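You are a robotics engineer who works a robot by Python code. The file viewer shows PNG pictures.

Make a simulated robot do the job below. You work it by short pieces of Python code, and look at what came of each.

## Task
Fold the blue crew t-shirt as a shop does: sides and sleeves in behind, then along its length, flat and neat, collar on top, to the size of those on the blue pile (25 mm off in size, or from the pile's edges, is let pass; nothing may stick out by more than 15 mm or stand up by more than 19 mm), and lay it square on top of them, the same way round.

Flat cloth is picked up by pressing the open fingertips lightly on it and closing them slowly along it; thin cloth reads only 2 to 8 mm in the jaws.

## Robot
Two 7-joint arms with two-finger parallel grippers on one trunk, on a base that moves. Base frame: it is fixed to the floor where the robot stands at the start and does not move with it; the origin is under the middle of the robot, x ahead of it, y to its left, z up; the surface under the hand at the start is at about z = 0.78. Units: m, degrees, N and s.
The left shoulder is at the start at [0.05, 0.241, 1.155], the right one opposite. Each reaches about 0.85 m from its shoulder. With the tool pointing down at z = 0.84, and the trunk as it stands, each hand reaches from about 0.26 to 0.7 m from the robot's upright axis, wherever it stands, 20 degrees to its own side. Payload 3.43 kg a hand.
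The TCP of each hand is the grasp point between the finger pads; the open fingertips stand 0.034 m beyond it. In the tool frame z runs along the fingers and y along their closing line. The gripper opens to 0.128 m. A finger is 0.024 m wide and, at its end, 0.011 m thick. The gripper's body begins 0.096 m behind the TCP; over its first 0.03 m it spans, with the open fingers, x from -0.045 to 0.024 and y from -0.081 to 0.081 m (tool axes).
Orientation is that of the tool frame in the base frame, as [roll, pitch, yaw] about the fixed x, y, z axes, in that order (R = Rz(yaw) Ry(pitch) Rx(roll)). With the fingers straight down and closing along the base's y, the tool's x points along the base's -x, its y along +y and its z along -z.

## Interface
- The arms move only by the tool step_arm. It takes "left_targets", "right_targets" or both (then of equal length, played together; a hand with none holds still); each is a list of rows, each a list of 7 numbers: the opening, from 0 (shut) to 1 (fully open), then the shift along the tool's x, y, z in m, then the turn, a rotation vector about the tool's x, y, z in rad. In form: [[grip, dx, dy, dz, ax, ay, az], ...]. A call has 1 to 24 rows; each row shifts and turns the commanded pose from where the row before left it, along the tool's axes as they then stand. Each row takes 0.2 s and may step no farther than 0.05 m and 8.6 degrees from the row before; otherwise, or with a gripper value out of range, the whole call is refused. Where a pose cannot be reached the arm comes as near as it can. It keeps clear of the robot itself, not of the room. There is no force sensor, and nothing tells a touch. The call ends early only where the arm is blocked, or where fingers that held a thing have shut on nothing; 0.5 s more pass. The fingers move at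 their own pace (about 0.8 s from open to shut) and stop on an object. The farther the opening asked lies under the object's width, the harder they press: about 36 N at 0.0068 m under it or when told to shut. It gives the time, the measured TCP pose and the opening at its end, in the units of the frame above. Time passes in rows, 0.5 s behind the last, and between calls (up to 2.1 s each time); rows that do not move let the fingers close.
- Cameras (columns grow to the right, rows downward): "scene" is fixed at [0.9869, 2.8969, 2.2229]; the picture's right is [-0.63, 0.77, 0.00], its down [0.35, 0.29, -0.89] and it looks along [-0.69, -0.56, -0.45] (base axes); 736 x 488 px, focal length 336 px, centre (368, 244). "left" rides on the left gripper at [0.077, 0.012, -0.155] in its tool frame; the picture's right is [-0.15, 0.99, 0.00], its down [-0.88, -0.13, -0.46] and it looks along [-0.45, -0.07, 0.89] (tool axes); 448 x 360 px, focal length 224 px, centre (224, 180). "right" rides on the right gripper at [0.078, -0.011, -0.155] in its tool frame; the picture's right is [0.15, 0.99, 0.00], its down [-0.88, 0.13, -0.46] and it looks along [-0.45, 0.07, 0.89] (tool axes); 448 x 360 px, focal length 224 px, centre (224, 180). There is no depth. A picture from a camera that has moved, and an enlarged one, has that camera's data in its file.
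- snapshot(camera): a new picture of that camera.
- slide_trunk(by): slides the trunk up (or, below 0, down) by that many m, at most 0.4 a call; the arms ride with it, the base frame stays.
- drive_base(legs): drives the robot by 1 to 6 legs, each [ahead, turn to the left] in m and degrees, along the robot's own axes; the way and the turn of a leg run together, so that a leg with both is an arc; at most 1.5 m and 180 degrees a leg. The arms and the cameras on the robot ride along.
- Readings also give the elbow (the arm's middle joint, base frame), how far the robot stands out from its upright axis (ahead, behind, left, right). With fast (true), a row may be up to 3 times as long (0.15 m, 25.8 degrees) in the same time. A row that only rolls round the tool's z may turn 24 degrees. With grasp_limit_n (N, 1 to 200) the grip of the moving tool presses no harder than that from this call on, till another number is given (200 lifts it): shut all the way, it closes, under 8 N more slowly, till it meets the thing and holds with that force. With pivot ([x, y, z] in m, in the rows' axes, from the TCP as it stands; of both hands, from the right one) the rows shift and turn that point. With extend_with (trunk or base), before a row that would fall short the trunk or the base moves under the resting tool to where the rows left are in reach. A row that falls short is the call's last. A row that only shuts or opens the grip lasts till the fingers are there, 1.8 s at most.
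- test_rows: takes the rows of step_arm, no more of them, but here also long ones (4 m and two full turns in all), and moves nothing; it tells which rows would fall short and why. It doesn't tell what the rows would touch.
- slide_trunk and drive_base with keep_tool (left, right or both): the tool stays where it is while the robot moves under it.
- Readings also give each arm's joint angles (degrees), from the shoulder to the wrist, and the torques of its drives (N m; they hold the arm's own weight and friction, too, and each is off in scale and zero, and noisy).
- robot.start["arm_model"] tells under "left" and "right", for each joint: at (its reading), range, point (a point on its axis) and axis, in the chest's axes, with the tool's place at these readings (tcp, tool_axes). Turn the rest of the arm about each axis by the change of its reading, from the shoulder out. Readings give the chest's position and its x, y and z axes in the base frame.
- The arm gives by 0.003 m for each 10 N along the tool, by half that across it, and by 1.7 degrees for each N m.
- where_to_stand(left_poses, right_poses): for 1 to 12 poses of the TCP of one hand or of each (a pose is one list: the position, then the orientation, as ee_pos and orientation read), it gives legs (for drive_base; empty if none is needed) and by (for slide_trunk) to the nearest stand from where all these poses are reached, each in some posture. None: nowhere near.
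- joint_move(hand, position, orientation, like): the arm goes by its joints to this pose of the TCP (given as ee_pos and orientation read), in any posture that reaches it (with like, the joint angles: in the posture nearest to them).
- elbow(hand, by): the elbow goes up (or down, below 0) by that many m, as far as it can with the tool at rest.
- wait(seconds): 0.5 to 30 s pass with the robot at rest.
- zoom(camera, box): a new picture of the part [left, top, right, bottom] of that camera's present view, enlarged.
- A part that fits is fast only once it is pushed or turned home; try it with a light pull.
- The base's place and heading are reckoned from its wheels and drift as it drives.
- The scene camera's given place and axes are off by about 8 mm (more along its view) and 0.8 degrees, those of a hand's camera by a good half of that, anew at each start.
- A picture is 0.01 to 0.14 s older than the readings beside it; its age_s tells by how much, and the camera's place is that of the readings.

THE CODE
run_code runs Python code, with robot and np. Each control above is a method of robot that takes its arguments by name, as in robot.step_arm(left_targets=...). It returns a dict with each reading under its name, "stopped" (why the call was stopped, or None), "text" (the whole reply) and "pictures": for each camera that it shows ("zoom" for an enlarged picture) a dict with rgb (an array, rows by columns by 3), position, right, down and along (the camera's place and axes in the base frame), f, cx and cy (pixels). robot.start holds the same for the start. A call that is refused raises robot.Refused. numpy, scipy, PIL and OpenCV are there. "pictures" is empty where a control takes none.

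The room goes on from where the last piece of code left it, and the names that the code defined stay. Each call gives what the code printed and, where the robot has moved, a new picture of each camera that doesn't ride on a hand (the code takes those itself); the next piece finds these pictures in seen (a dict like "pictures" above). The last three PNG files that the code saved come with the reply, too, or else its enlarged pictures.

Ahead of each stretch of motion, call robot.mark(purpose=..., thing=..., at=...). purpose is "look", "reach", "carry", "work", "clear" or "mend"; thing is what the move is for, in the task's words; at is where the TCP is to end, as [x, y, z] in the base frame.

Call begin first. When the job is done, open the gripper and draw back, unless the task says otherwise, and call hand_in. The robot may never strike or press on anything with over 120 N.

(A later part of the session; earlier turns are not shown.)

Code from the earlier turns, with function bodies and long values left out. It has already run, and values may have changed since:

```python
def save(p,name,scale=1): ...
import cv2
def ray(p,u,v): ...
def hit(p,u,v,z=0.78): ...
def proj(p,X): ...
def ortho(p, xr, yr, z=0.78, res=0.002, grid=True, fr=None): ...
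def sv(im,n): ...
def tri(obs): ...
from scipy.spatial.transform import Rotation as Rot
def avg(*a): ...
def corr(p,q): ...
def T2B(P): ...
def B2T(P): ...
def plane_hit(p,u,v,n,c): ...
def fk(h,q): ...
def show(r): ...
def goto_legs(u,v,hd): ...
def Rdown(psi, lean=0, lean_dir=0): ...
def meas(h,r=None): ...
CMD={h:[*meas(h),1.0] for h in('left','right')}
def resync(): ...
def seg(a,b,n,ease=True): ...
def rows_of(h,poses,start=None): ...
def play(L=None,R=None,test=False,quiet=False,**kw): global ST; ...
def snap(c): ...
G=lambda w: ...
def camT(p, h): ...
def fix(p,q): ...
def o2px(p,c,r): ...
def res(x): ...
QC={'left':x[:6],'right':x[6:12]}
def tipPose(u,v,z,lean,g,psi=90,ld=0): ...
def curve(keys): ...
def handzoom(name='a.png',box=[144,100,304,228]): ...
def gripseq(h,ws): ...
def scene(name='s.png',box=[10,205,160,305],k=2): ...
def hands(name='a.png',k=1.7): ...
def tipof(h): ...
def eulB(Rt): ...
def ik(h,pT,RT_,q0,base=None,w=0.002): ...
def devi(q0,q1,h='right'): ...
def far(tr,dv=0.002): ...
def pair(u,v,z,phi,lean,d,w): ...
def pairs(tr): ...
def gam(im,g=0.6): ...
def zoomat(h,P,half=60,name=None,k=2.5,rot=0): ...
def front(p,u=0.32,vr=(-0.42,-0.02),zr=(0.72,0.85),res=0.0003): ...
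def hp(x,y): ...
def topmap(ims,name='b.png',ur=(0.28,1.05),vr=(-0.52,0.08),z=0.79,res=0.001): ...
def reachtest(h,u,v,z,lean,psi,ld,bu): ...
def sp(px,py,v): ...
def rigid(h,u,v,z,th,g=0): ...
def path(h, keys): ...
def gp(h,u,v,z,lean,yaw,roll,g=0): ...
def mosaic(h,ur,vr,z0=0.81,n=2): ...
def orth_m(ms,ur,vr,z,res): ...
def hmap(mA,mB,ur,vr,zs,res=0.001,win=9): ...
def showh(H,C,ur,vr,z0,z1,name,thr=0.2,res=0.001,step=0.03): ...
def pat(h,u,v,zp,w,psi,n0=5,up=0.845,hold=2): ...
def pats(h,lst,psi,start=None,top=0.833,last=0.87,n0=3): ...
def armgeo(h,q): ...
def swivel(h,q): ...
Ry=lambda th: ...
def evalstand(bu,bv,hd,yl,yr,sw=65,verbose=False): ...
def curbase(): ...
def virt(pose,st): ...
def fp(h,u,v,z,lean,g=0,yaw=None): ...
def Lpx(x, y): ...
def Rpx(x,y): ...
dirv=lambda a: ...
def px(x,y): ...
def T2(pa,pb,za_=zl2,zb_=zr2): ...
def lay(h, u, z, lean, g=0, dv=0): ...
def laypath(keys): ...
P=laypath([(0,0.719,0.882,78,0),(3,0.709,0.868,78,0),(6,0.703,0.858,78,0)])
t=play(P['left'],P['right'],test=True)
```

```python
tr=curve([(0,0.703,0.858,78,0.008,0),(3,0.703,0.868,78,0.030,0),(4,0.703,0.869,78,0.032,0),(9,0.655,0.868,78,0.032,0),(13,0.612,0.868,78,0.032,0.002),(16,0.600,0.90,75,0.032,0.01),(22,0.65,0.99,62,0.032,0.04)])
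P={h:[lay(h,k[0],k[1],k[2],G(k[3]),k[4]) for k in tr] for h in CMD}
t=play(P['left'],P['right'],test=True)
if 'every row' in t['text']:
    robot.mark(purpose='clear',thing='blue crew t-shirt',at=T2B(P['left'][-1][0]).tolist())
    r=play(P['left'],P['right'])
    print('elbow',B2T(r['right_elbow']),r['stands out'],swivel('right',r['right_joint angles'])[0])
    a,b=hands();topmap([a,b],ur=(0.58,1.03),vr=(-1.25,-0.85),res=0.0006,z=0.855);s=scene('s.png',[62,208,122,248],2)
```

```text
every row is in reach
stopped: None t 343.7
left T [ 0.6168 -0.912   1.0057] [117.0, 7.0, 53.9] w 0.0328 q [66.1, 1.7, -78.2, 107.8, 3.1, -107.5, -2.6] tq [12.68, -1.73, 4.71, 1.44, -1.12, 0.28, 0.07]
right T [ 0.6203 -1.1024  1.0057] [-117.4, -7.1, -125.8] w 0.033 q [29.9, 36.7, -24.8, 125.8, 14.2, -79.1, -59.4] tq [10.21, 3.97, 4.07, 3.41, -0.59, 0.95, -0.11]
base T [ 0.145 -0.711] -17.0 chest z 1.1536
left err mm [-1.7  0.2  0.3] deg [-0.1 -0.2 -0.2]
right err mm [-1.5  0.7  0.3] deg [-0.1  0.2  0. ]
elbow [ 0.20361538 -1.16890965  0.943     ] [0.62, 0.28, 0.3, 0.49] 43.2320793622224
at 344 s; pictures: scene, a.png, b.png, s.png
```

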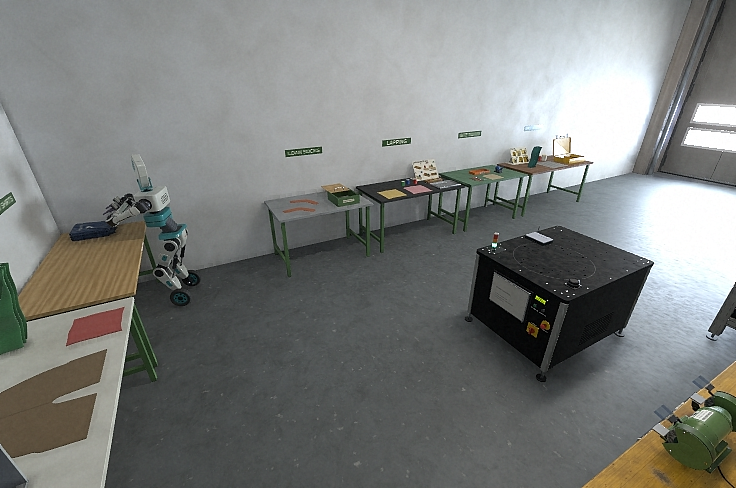

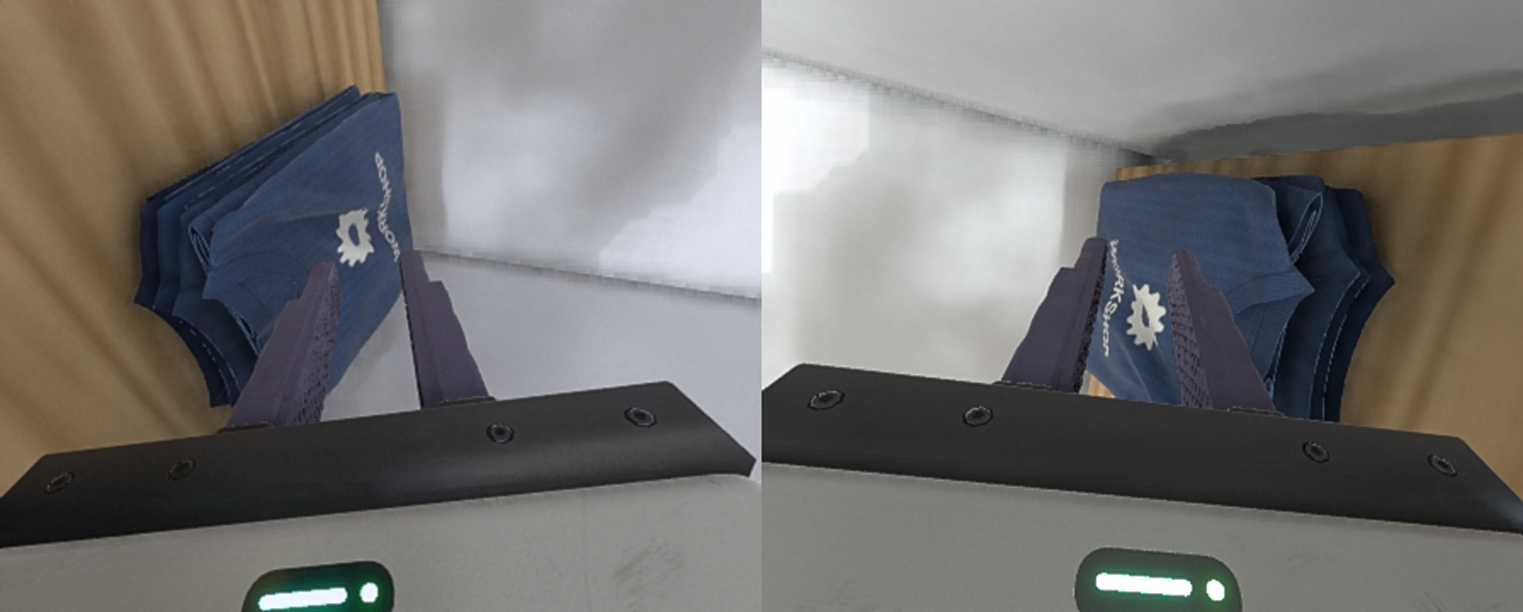

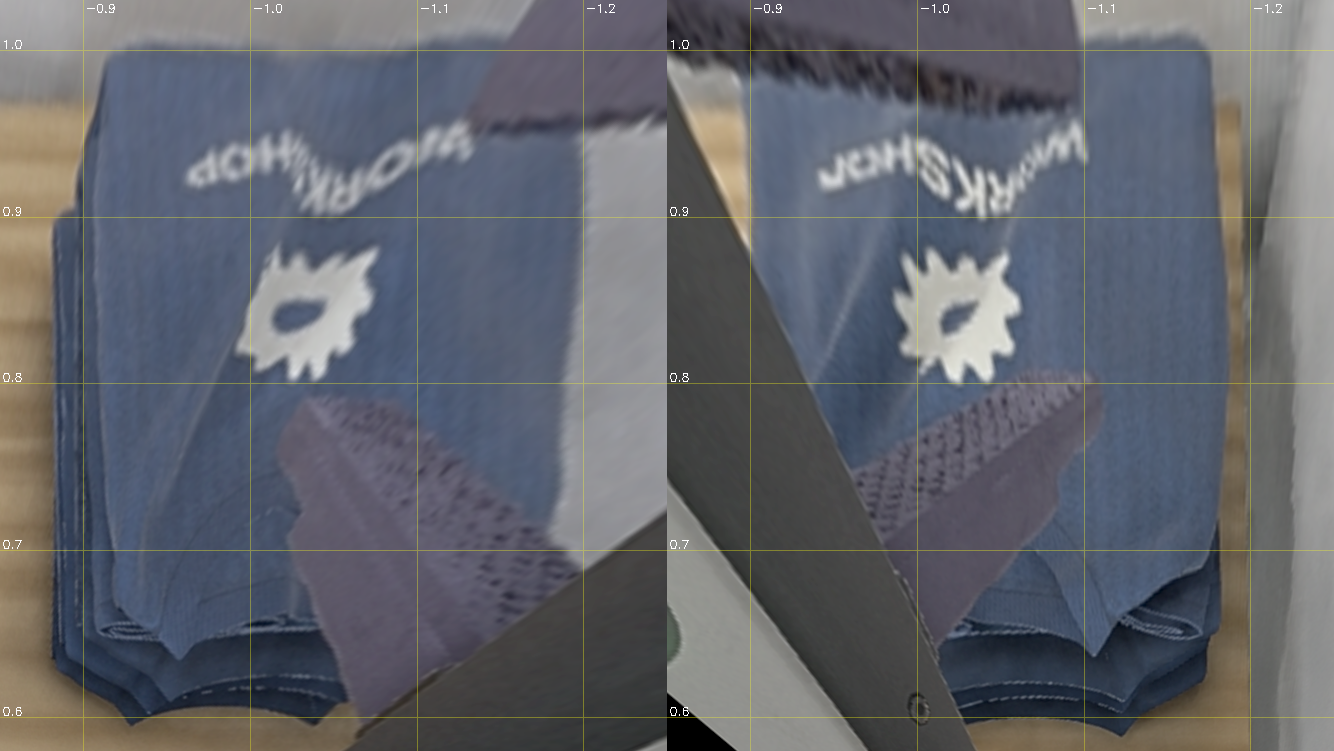

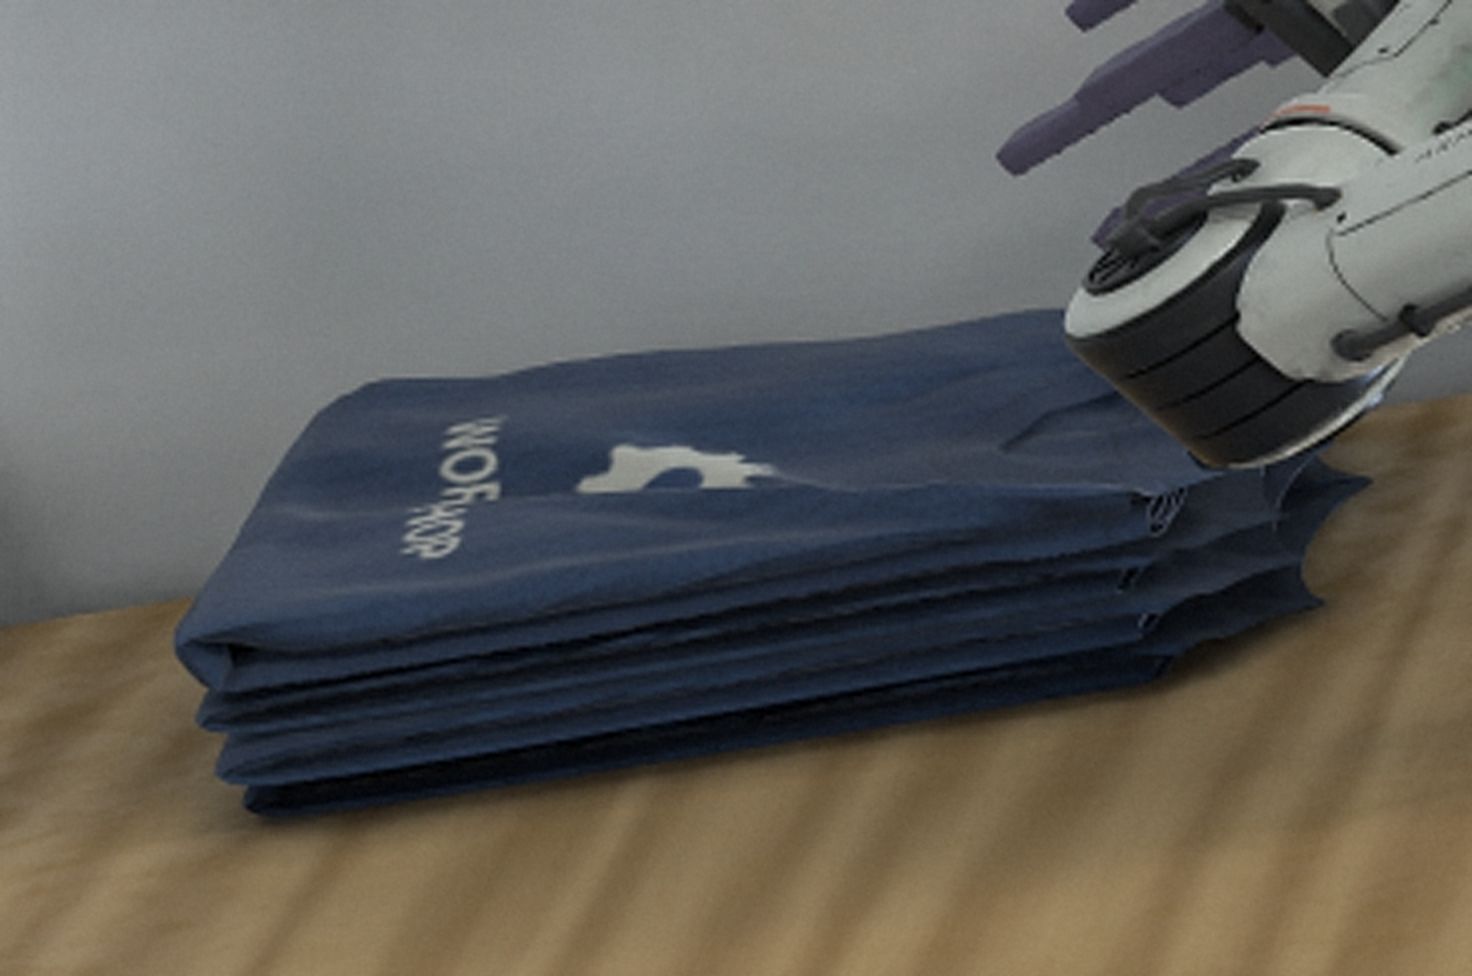

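```python
za=fix(robot.zoom(camera='left',box=[75,45,275,245])['pictures']['zoom'],QC['left'])
zb=fix(robot.zoom(camera='right',box=[180,85,380,255])['pictures']['zoom'],QC['right'])
zta=zoomat('left',[0.88,-1.03,0.865],half=48);ztb=zoomat('right',[0.88,-1.03,0.865],half=48)
A=cv2.resize(gam(np.vstack([np.hstack([za['rgb'],zb['rgb']]),np.hstack([zta['rgb'],ztb['rgb']])]),0.6),None,fx=1.5,fy=1.5,interpolation=cv2.INTER_CUBIC);sv(A,'a.png')
print(B2T(a['position']),B2T(b['position']))
```

```text
[ 0.50826658 -0.80002963  1.07881091] [ 0.4784467  -1.13661733  1.09152996]
at 344 s; pictures: a.png
```

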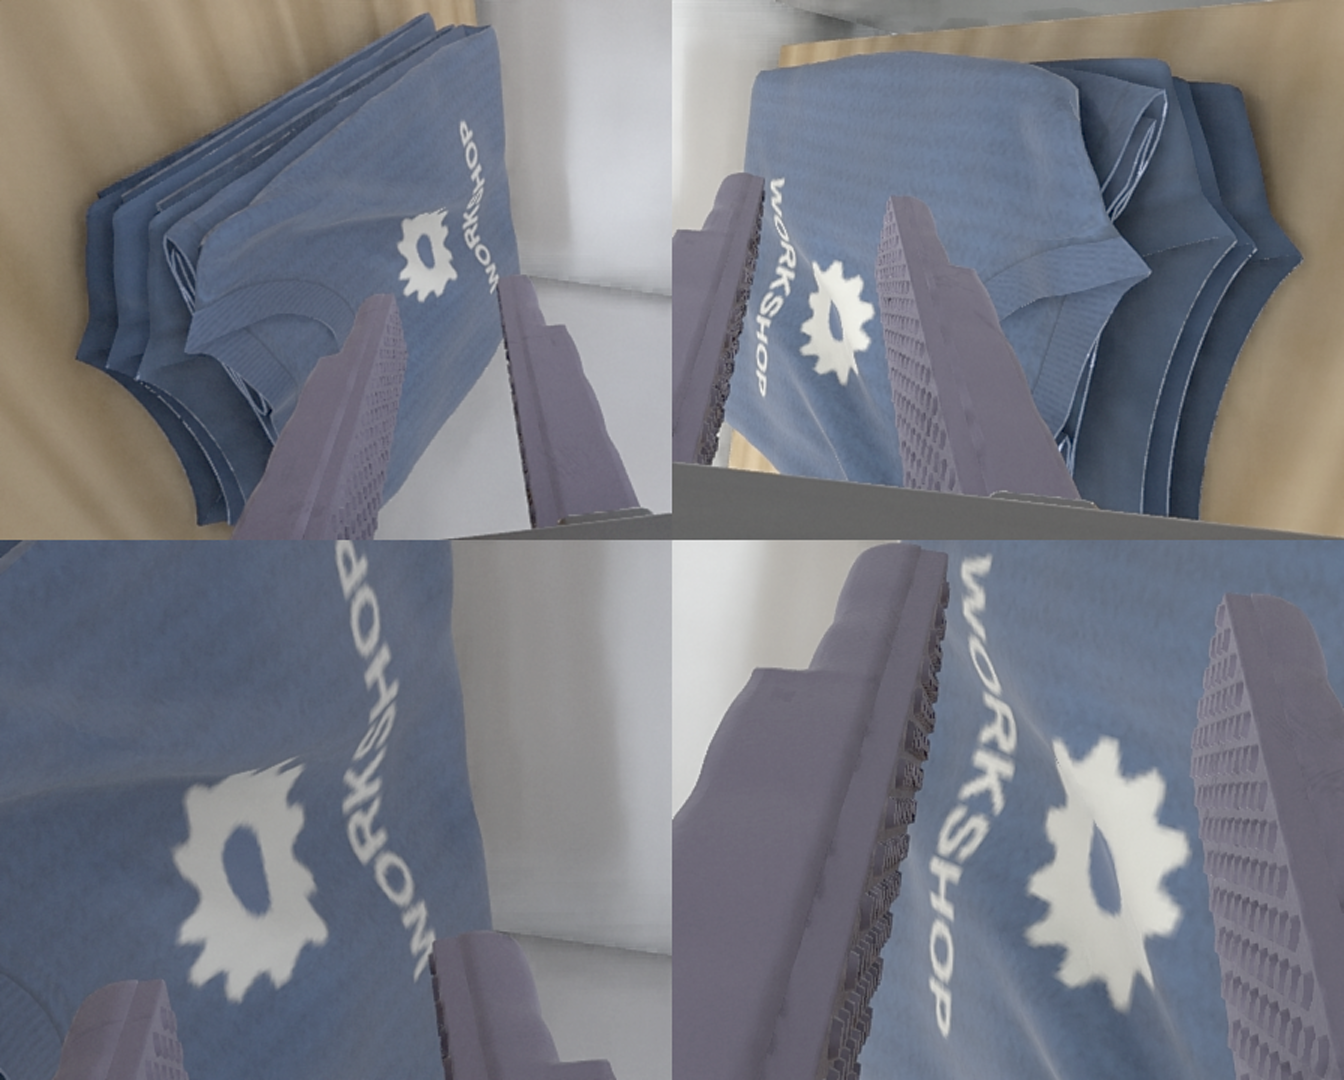

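```python
for nm,pa,pb in [('O right (WOR)',(395,893),(982,668)),('O left (HOP)',(363,612),(940,962)),('H',(380,682),(943,903)),('S',(372,745),(963,848)),('K',(358,795),(985,787)),('R',(365,842),(997,728)),('gear hole',(247,868),(1106,868)),('W near end',(418,978),(988,558))]:
    print(nm,T2(pa,pb,zta,ztb))
# edges
for z in (0.845,0.855,0.865,0.875):
    print(z,'L edge',[np.round(B2T(hit(za,*px(*p),z=z))[:2],3).tolist() for p in [(203,240),(300,160),(420,60),(494,28)]],'L hem',np.round(B2T(hit(za,*px(165,235),z=z))[:2],3),'L tip',np.round(B2T(hit(za,*px(187,352),z=z))[:2],3))
    print('      R edge',[np.round(B2T(hit(zb,*px(*p),z=z))[:2],3).tolist() for p in [(1076,85),(1030,63),(920,52),(760,72)]],'R hem',np.round(B2T(hit(zb,*px(1163,92),z=z))[:2],3),'R tip',np.round(B2T(hit(zb,*px(1150,272),z=z))[:2],3))
print('scene far sil',[sp(x,y,-1.17).tolist() for x,y in [(375,381),(470,377),(600,355),(720,346),(860,340),(1020,310)]])
print('scene near',[sp(x,y,-0.935).tolist() for x,y in [(178,635),(250,615),(600,590),(900,520),(1140,492)]])
```

```text
O right (WOR) (array([ 0.9025, -1.0703,  0.8697]), [array([0.6, 0. ]), array([0.6, 0.2])])
O left (HOP) (array([ 0.9012, -0.9754,  0.8712]), [array([-0.4,  0.1]), array([-0.3,  0. ])])
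H (array([ 0.8997, -0.9957,  0.8743]), [array([-1.2,  0.2]), array([-1.2, -0.1])])
S (array([ 0.8966, -1.0146,  0.871 ]), [array([-0.2,  0.1]), array([-0.2,  0.1])])
K (array([ 0.8994, -1.0335,  0.8636]), [array([ 2.2, -0.2]), array([2.2, 0.4])])
R (array([ 0.9019, -1.052 ,  0.8617]), [array([ 0.9, -0. ]), array([0.9, 0.2])])
gear hole (array([ 0.8394, -1.0257,  0.8555]), [array([-1.4,  0.3]), array([-1.4, -0.2])])
W near end (array([ 0.9026, -1.1037,  0.8734]), [array([-0.8,  0.2]), array([-0.9, -0.1])])
0.845 L edge [[0.675, -0.925], [0.753, -0.919], [0.895, -0.91], [1.02, -0.921]] L hem [ 0.659 -0.913] L tip [ 0.641 -0.965]
      R edge [[0.7, -1.173], [0.729, -1.182], [0.814, -1.189], [1.022, -1.177]] R hem [ 0.657 -1.172] R tip [ 0.644 -1.105]
0.855 L edge [[0.668, -0.919], [0.742, -0.914], [0.878, -0.905], [0.998, -0.916]] L hem [ 0.652 -0.908] L tip [ 0.635 -0.958]
      R edge [[0.691, -1.172], [0.719, -1.181], [0.801, -1.186], [1.0, -1.175]] R hem [ 0.65 -1.17] R tip [ 0.637 -1.106]
0.865 L edge [[0.661, -0.914], [0.732, -0.909], [0.862, -0.9], [0.977, -0.911]] L hem [ 0.646 -0.903] L tip [ 0.629 -0.951]
      R edge [[0.682, -1.17], [0.709, -1.179], [0.787, -1.184], [0.978, -1.173]] R hem [ 0.643 -1.169] R tip [ 0.63  -1.108]
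0.875 L edge [[0.654, -0.909], [0.721, -0.904], [0.845, -0.896], [0.955, -0.905]] L hem [ 0.639 -0.898] L tip [ 0.624 -0.944]
      R edge [[0.673, -1.169], [0.699, -1.177], [0.773, -1.182], [0.956, -1.172]] R hem [ 0.636 -1.167] R tip [ 0.624 -1.109]
scene far sil [[0.9257, -1.17, 0.8855], [0.8948, -1.17, 0.8809], [0.8499, -1.17, 0.8818], [0.8095, -1.17, 0.8777], [0.7624, -1.17, 0.8709], [0.7048, -1.17, 0.8732]]
scene near [[0.9527, -0.935, 0.8695], [0.9286, -0.935, 0.8729], [0.8193, -0.935, 0.8597], [0.7166, -0.935, 0.8686], [0.6363, -0.935, 0.864]]
at 344 s; pictures: none, as the robot has not moved
```

```python
robot.mark(purpose='reach',thing='blue crew t-shirt',at=T2B([0.95,-1.13,0.93]).tolist())
r=robot.drive_base(legs=[[0.10,16]]);ST=r;resync();show(r)
print(tipof('left'),tipof('right'),B2T(r['right_elbow']))
Rg=tipPose(0.93,-1.10,0.93,28,G(0.04),-180,-10)
Lg=gp('left',0.76,-0.72,0.99,52,25,0,G(0.04))
R=seg(CMD['right'],Rg,16);L=seg(CMD['left'],Lg,16)
t=play(L,R,test=True)
# predicted elbow for a fully outward swivel
bu,bv,bh=curbase();S=np.array([bu,bv,1.155])+Rot.from_euler('z',bh,degrees=True).apply([0.05,-0.241,0])
for p in R[::3]:
    W=p[0]-0.236*p[1][:,2];d=np.linalg.norm(W-S);n=(W-S)/d;o=np.cross(n,[0,0,1]);o/=np.linalg.norm(o)
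    print(np.round(d,3),np.round((S+W)/2+np.sqrt(max(0.305**2-d*d/4,0))*o,3))
```

```text
stopped: None t 345.3
left T [ 0.7495 -0.7905  1.0049] [116.9, 7.0, 69.7] w 0.0328 q [66.0, 1.8, -78.3, 107.8, 2.9, -107.5, -2.5] tq [13.09, -2.37, 5.03, 1.15, -1.03, 0.34, 0.04]
right T [ 0.8047 -0.9734  1.0055] [-117.3, -7.0, -110.0] w 0.033 q [29.8, 36.8, -24.8, 125.8, 14.2, -78.9, -59.3] tq [10.5, 3.71, 3.71, 3.28, -0.52, 0.88, -0.13]
base T [ 0.237 -0.725] -1.3 chest z 1.1536
[ 0.77990634 -0.79065033  0.98963188] [ 0.83500026 -0.97339197  0.99002215] [ 0.42095001 -1.14952777  0.943     ]
every row is in reach
0.321 [ 0.436 -1.229  1.135]
0.348 [ 0.449 -1.221  1.139]
0.393 [ 0.466 -1.209  1.146]
0.448 [ 0.483 -1.195  1.154]
0.5 [ 0.5  -1.18  1.16]
0.536 [ 0.513 -1.165  1.162]
at 345 s; pictures: scene
```

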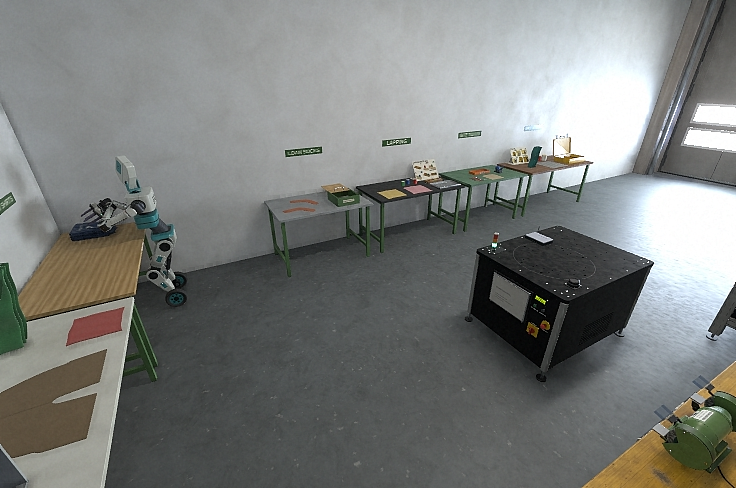

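```python
r=play(L,R)
print('elbow',B2T(r['right_elbow']),r['stands out'],swivel('right',r['right_joint angles'])[0])
a,b=hands();topmap([a,b],ur=(0.58,1.03),vr=(-1.25,-0.85),res=0.0006,z=0.865);s=scene('s.png',[62,208,122,248],2)
```

```text
stopped: None t 348.9
left T [ 0.7356 -0.7089  1.0113] [127.8, 0.2, 41.7] w 0.0387 q [67.0, 31.0, -66.2, 127.1, 33.9, -85.5, -30.2] tq [12.8, -0.07, 5.2, 0.24, -0.88, 0.47, 0.04]
right T [ 0.9147 -1.0974  0.96  ] [-175.0, 27.5, 157.7] w 0.0389 q [58.7, 12.7, 0.0, 65.7, 7.1, -96.9, -8.0] tq [16.26, 1.46, -0.34, 5.21, -0.01, 0.58, -0.09]
base T [ 0.237 -0.725] -1.3 chest z 1.1536
left err mm [-0.1 -0.2  0.4] deg [-0.3 -0.1  0.2]
right err mm [ 0.4 -0.1 -0. ] deg [0.2 0.  0.1]
elbow [ 0.55071406 -1.04175814  1.014     ] [0.71, 0.28, 0.45, 0.42] 6.56070448099683
at 349 s; pictures: scene, a.png, b.png, s.png
```

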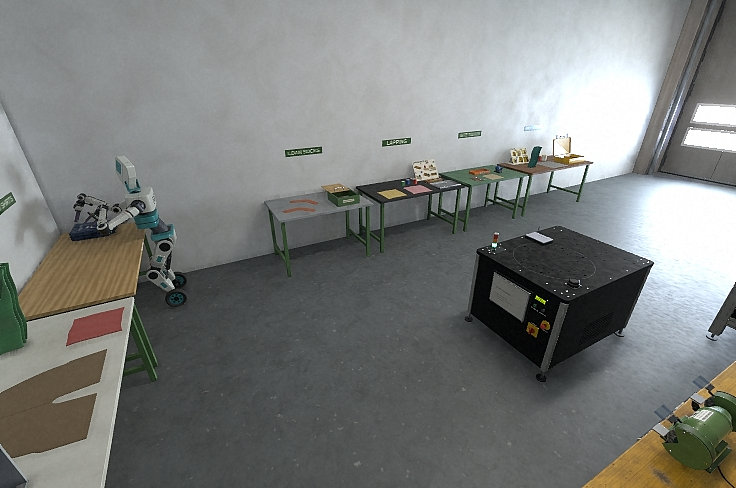

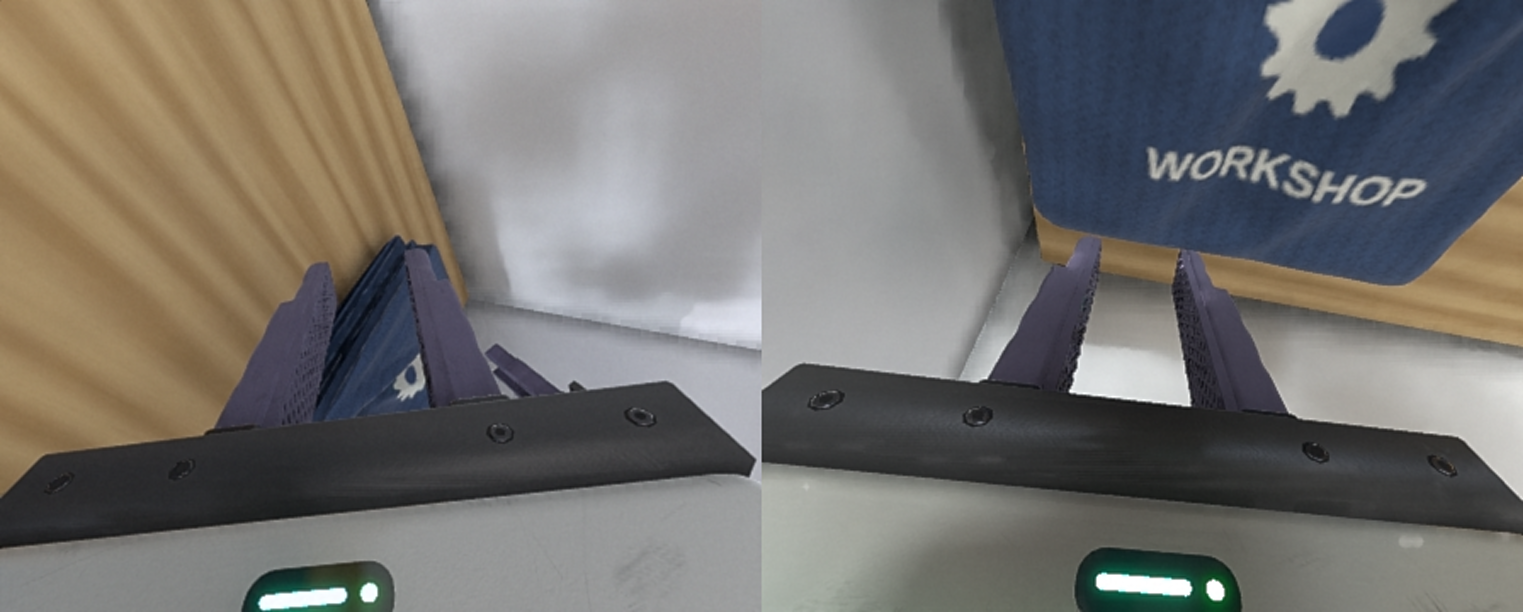

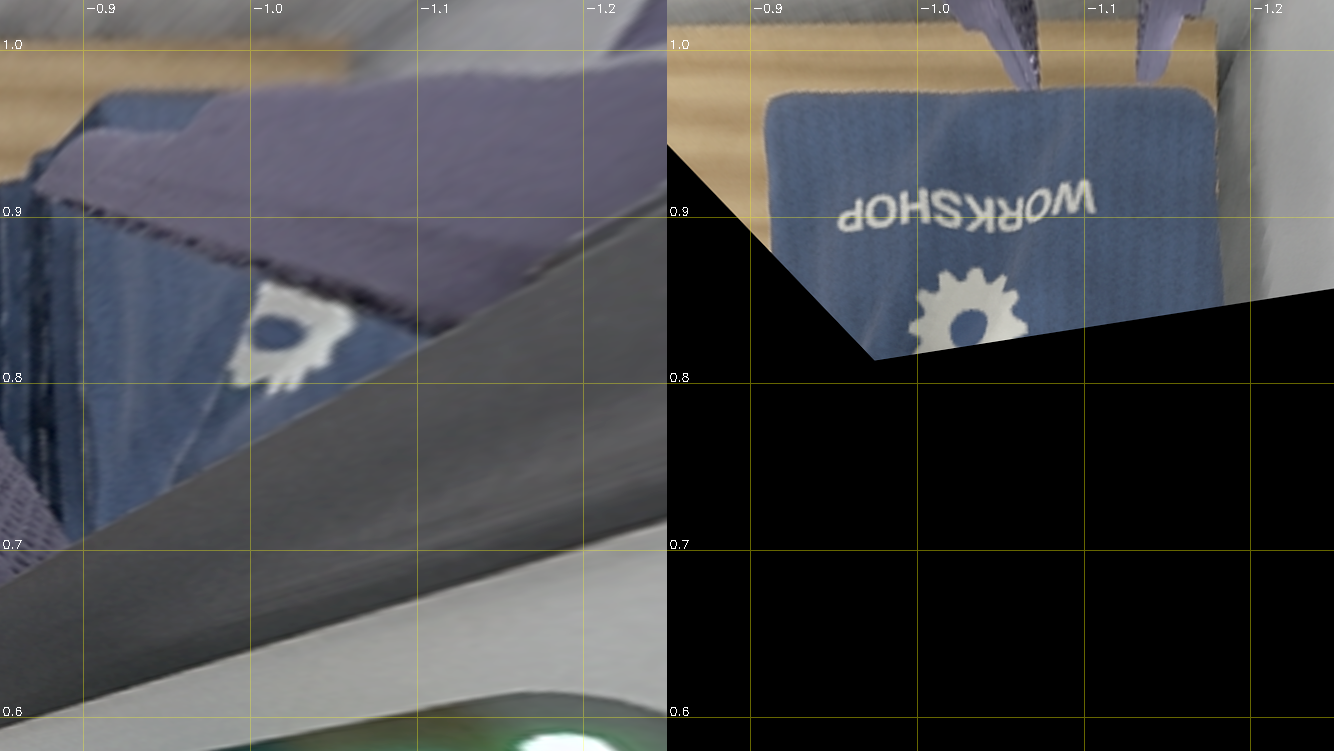

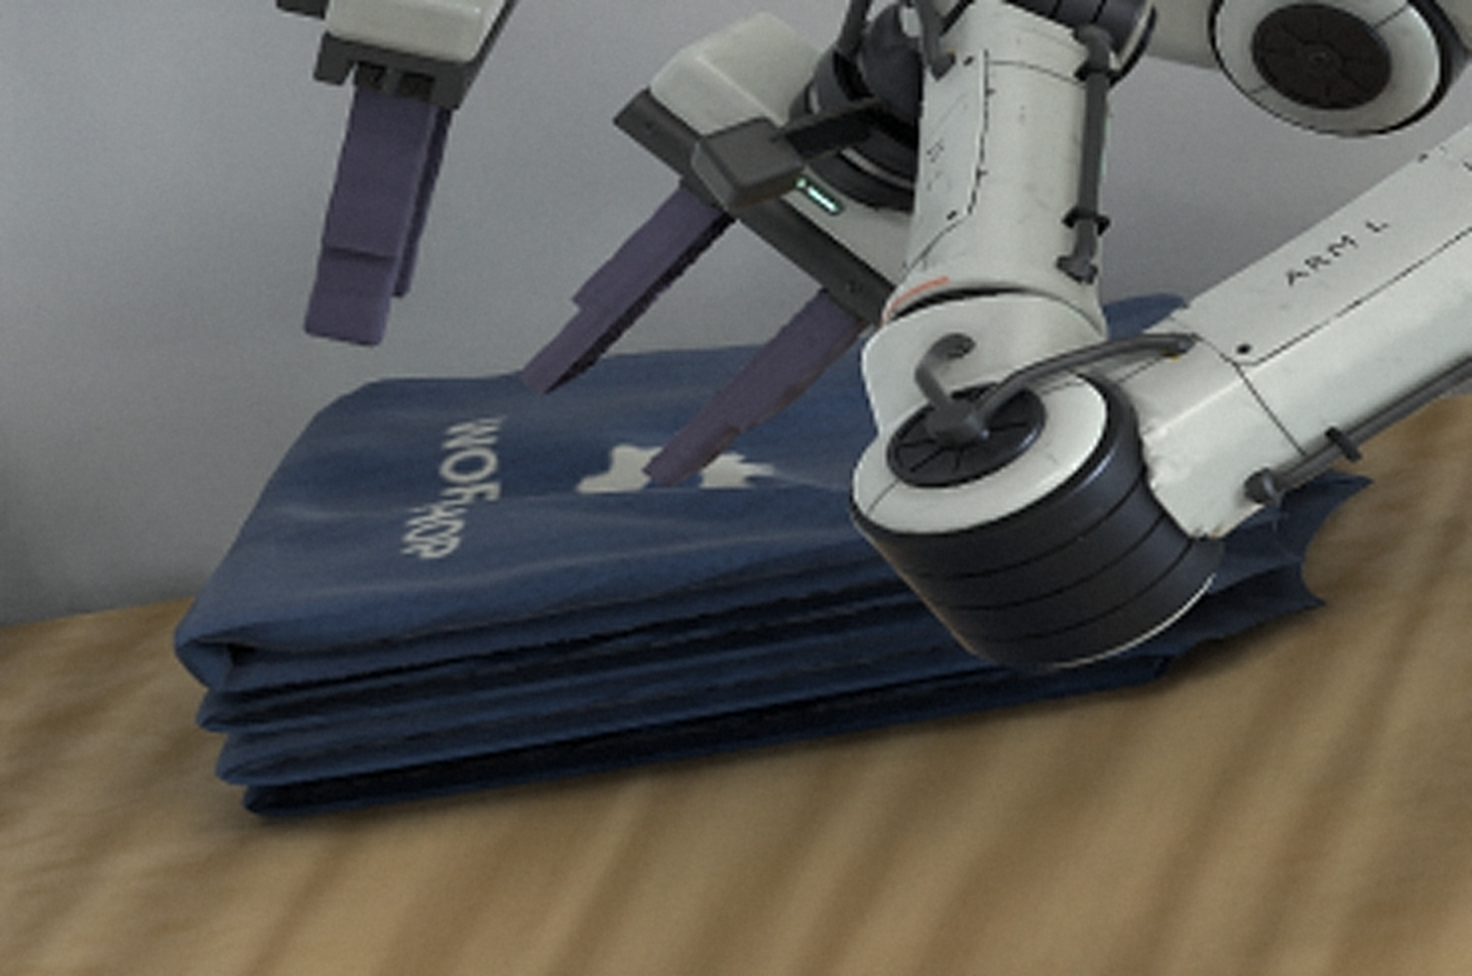

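```python
def pp(u,v,z,lean,w=0.04):
    # (u,z): place of the fingertips' lowest edge
    return tipPose(u+0.012*np.cos(np.radians(lean)),v,z+0.012*np.sin(np.radians(lean)),lean,G(w),-180,0)
R=path('right',[(0,CMD['right']),(4,pp(0.958,-1.132,0.885,28)),(7,pp(0.958,-1.132,0.845,28))]);R+=[R[-1]]
t=play(None,R,test=True)
if 'every row' in t['text']:
    robot.mark(purpose='work',thing='blue crew t-shirt',at=T2B(R[-1][0]).tolist())
    r=play(None,R);print('elbow',B2T(r['right_elbow']))
    s=scene('s.png',[62,208,122,248],2)
```

```text
every row is in reach
stopped: None t 350.7
left T [ 0.7351 -0.7088  1.0117] [127.8, 0.2, 41.7] w 0.0387 q [67.0, 31.0, -66.2, 127.1, 33.8, -85.6, -30.2] tq [11.97, 0.52, 5.1, 0.44, -0.92, 0.6, 0.04]
right T [ 0.9531 -1.1321  0.8842] [-179.8, 28.3, 156.4] w 0.0389 q [62.7, 14.8, 3.0, 41.3, 11.2, -77.4, -14.6] tq [15.45, 1.75, -0.18, 3.98, 0.12, 0.32, -0.12]
base T [ 0.237 -0.725] -1.3 chest z 1.1537
right err mm [ 0.5 -0.1  3.5] deg [-0.2 -0.3 -0.2]
elbow [ 0.55722036 -1.0541947   1.034     ]
at 351 s; pictures: scene, s.png
```

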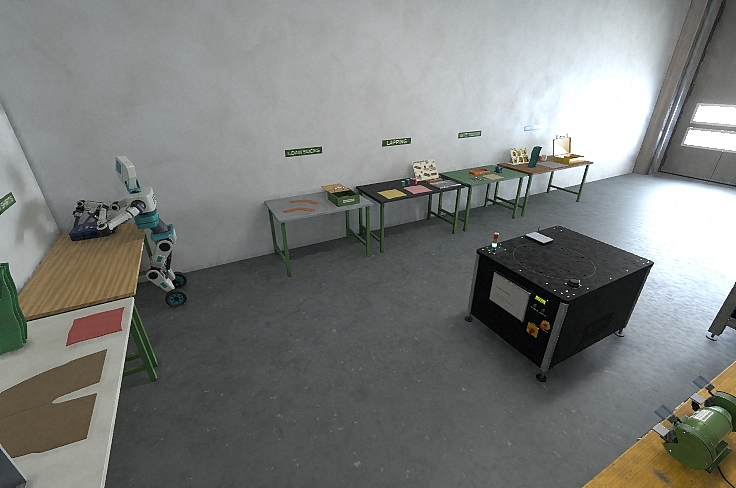

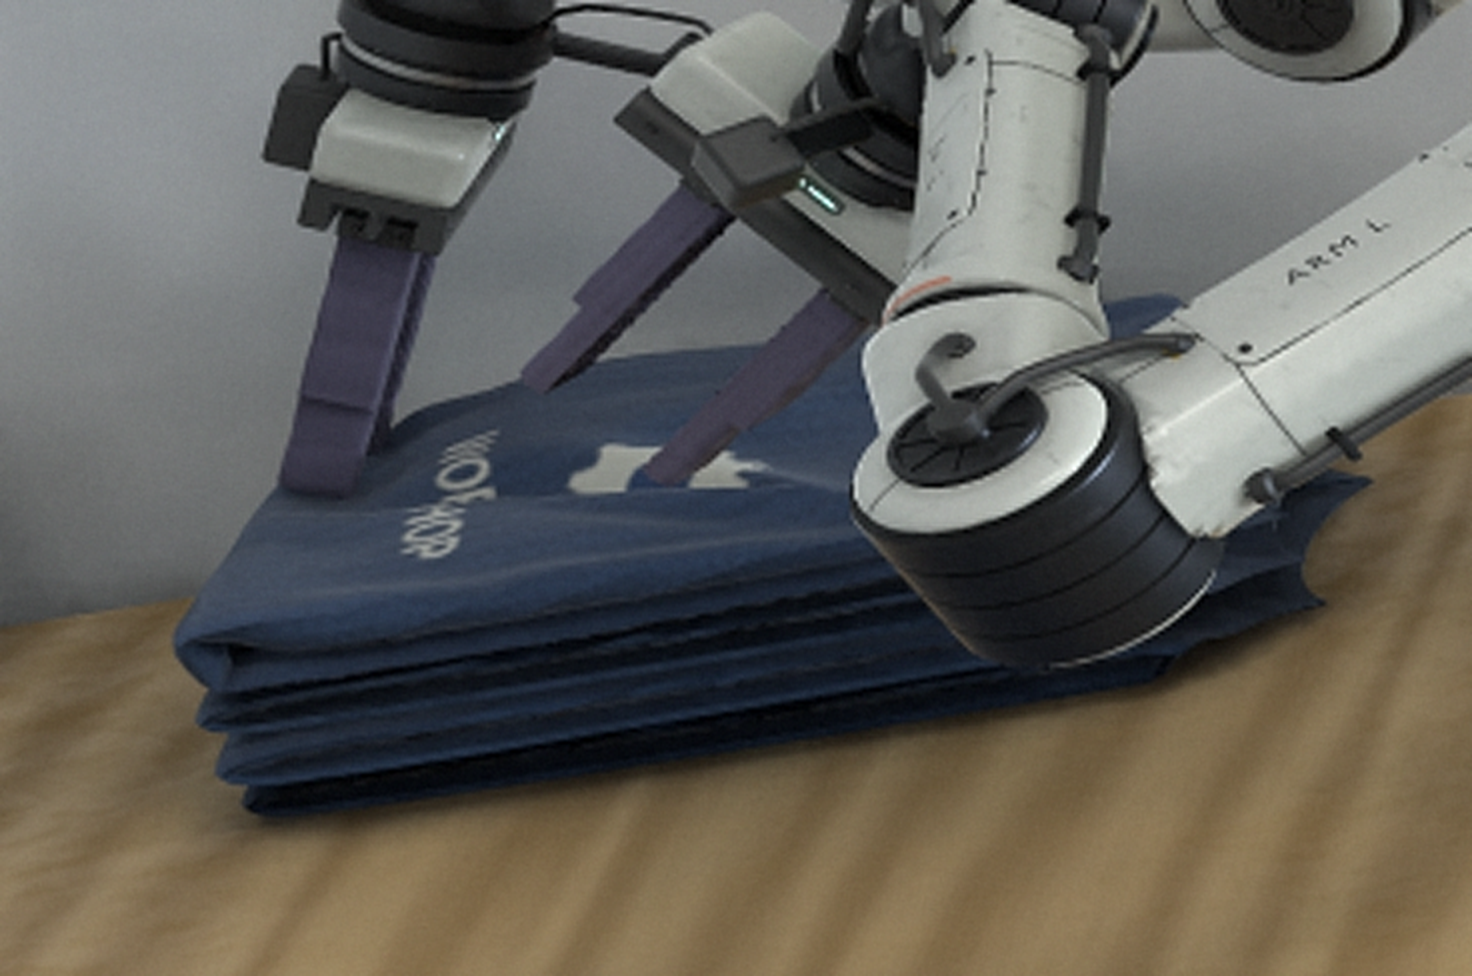

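```python
spots=[(0.958,-1.04,0.8455,28),(0.958,-0.955,0.8455,28),(0.895,-0.973,0.8465,32),(0.895,-1.128,0.847,32),(0.828,-1.134,0.849,38)]
cur=CMD['right'];R=seg(cur,pp(0.958,-1.132,0.888,28),2);cur=R[-1]
for i,(u,v,z,ln) in enumerate(spots):
    A=pp(u,v,0.884,ln);B=pp(u,v,z,ln);n0=5 if np.linalg.norm(A[0]-cur[0])>0.11 else 3
    R+=path('right',[(0,cur),(n0,A),(n0+2,B)])+[B]*2;cur=pp(u,v,0.889,ln);R+=seg(B,cur,2)
R+=seg(cur,pp(0.80,-1.07,1.02,38),6)
print(len(R),max(np.linalg.norm(R[i+1][0]-R[i][0]) for i in range(len(R)-1)))
t=play(None,R,test=True)
if 'every row' in t['text']:
    robot.mark(purpose='work',thing='blue crew t-shirt',at=T2B(B[0]).tolist())
    for i0,i1 in ((0,20),(20,40),(40,len(R))):
        r=play(None,R[i0:i1]);print('elbow',B2T(r['right_elbow']))
        if r['stopped']: break
    a,b=hands();topmap([a,b],ur=(0.58,1.03),vr=(-1.25,-0.85),res=0.0006,z=0.862);s=scene('s.png',[62,208,122,248],2)
```

```text
55 0.050131722828229364
every row is in reach
stopped: None t 355.3
left T [ 0.7357 -0.7085  1.0112] [127.8, 0.2, 41.7] w 0.0387 q [67.0, 31.0, -66.2, 127.1, 33.8, -85.5, -30.2] tq [12.59, -0.1, 5.17, 0.47, -0.84, 0.54, 0.03]
right T [ 0.9529 -0.9543  0.9249] [-179.8, 28.1, 156.4] w 0.0389 q [60.8, -0.5, -5.2, 55.4, 2.8, -88.0, 3.4] tq [18.26, -0.84, -0.01, 5.69, 0.08, 0.53, -0.13]
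base T [ 0.237 -0.725] -1.3 chest z 1.1536
right err mm [0.2 0.7 0.2] deg [-0.2 -0.1 -0.2]
elbow [ 0.56395059 -0.96946157  1.02      ]
Traceback (most recent call last):
  File "code121", line 12, in <module>
    r=play(None,R[i0:i1]);print('elbow',B2T(r['right_elbow']))
  File "code9", line 32, in play
    r=robot.step_arm(**{h+'_targets':rows_of(h,x[i:i+24]) for h,x in P.items()},**kw);ST=r
Refused: row 10 steps farther than a row can; nothing moved
at 355 s; pictures: scene
```

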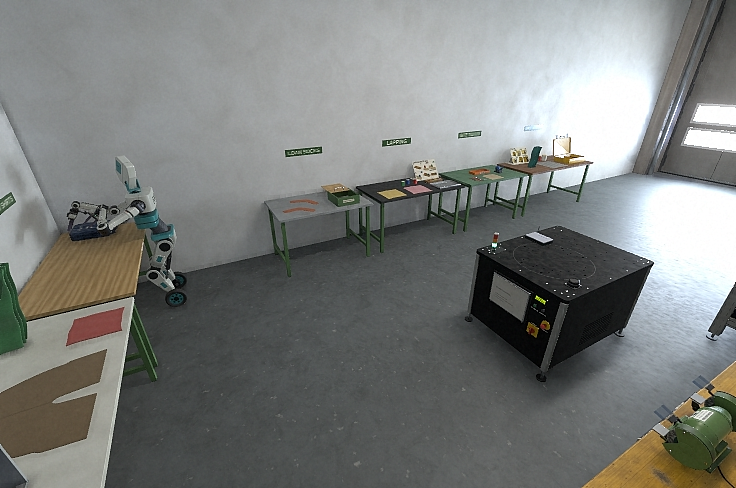

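```python
cur=CMD['right'];R=[]
for i,(u,v,z,ln) in enumerate(spots[2:]):
    A=pp(u,v,0.884,ln);B=pp(u,v,z,ln);n0=6 if np.linalg.norm(A[0]-cur[0])>0.11 else 3
    R+=path('right',[(0,cur),(n0,A),(n0+2,B)])+[B]*2;cur=pp(u,v,0.889,ln);R+=seg(B,cur,2)
R+=seg(cur,pp(0.80,-1.07,1.02,38),6)
print(len(R),max(np.linalg.norm(R[i+1][0]-R[i][0]) for i in range(len(R)-1)))
t=play(None,R,test=True)
if 'every row' in t['text']:
    for i0,i1 in ((0,21),(21,len(R))):
        r=play(None,R[i0:i1]);print('elbow',B2T(r['right_elbow']))
        if r['stopped']: break
    a,b=hands();topmap([a,b],ur=(0.58,1.03),vr=(-1.25,-0.85),res=0.0006,z=0.862);s=scene('s.png',[62,208,122,248],2)
```

```text
36 0.042876296137769734
every row is in reach
stopped: None t 359.9
left T [ 0.7357 -0.7087  1.0112] [127.8, 0.2, 41.7] w 0.0387 q [67.0, 31.0, -66.2, 127.1, 33.8, -85.6, -30.2] tq [12.59, 0.05, 5.18, 0.49, -0.83, 0.54, 0.02]
right T [ 0.8872 -1.1274  0.9243] [-179.9, 31.8, 156.3] w 0.0389 q [47.7, 15.9, 7.4, 75.9, 13.6, -94.2, -11.8] tq [15.57, 3.59, -0.05, 5.39, 0.19, 0.65, -0.14]
base T [ 0.237 -0.725] -1.3 chest z 1.1536
right err mm [0.  0.6 0.1] deg [-0.1  0.2 -0.2]
elbow [ 0.51523806 -1.06047854  0.968     ]
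stopped: None t 363.4
left T [ 0.7357 -0.7087  1.0113] [127.8, 0.2, 41.7] w 0.0387 q [67.0, 31.0, -66.2, 127.1, 33.8, -85.5, -30.2] tq [12.11, 0.36, 5.09, 0.52, -0.86, 0.55, 0.03]
right T [ 0.7885 -1.0694  1.0541] [-179.6, 37.9, 156.7] w 0.0389 q [47.5, 28.0, -3.1, 109.7, 32.1, -115.3, 12.0] tq [12.59, 3.42, 2.21, 2.66, 0.06, 0.79, -0.15]
base T [ 0.237 -0.725] -1.3 chest z 1.1536
right err mm [ 0.   0.6 -0.1] deg [-0.3  0.1 -0. ]
elbow [ 0.49653043 -1.11770637  0.983     ]
at 363 s; pictures: scene, a.png, b.png, s.png
```

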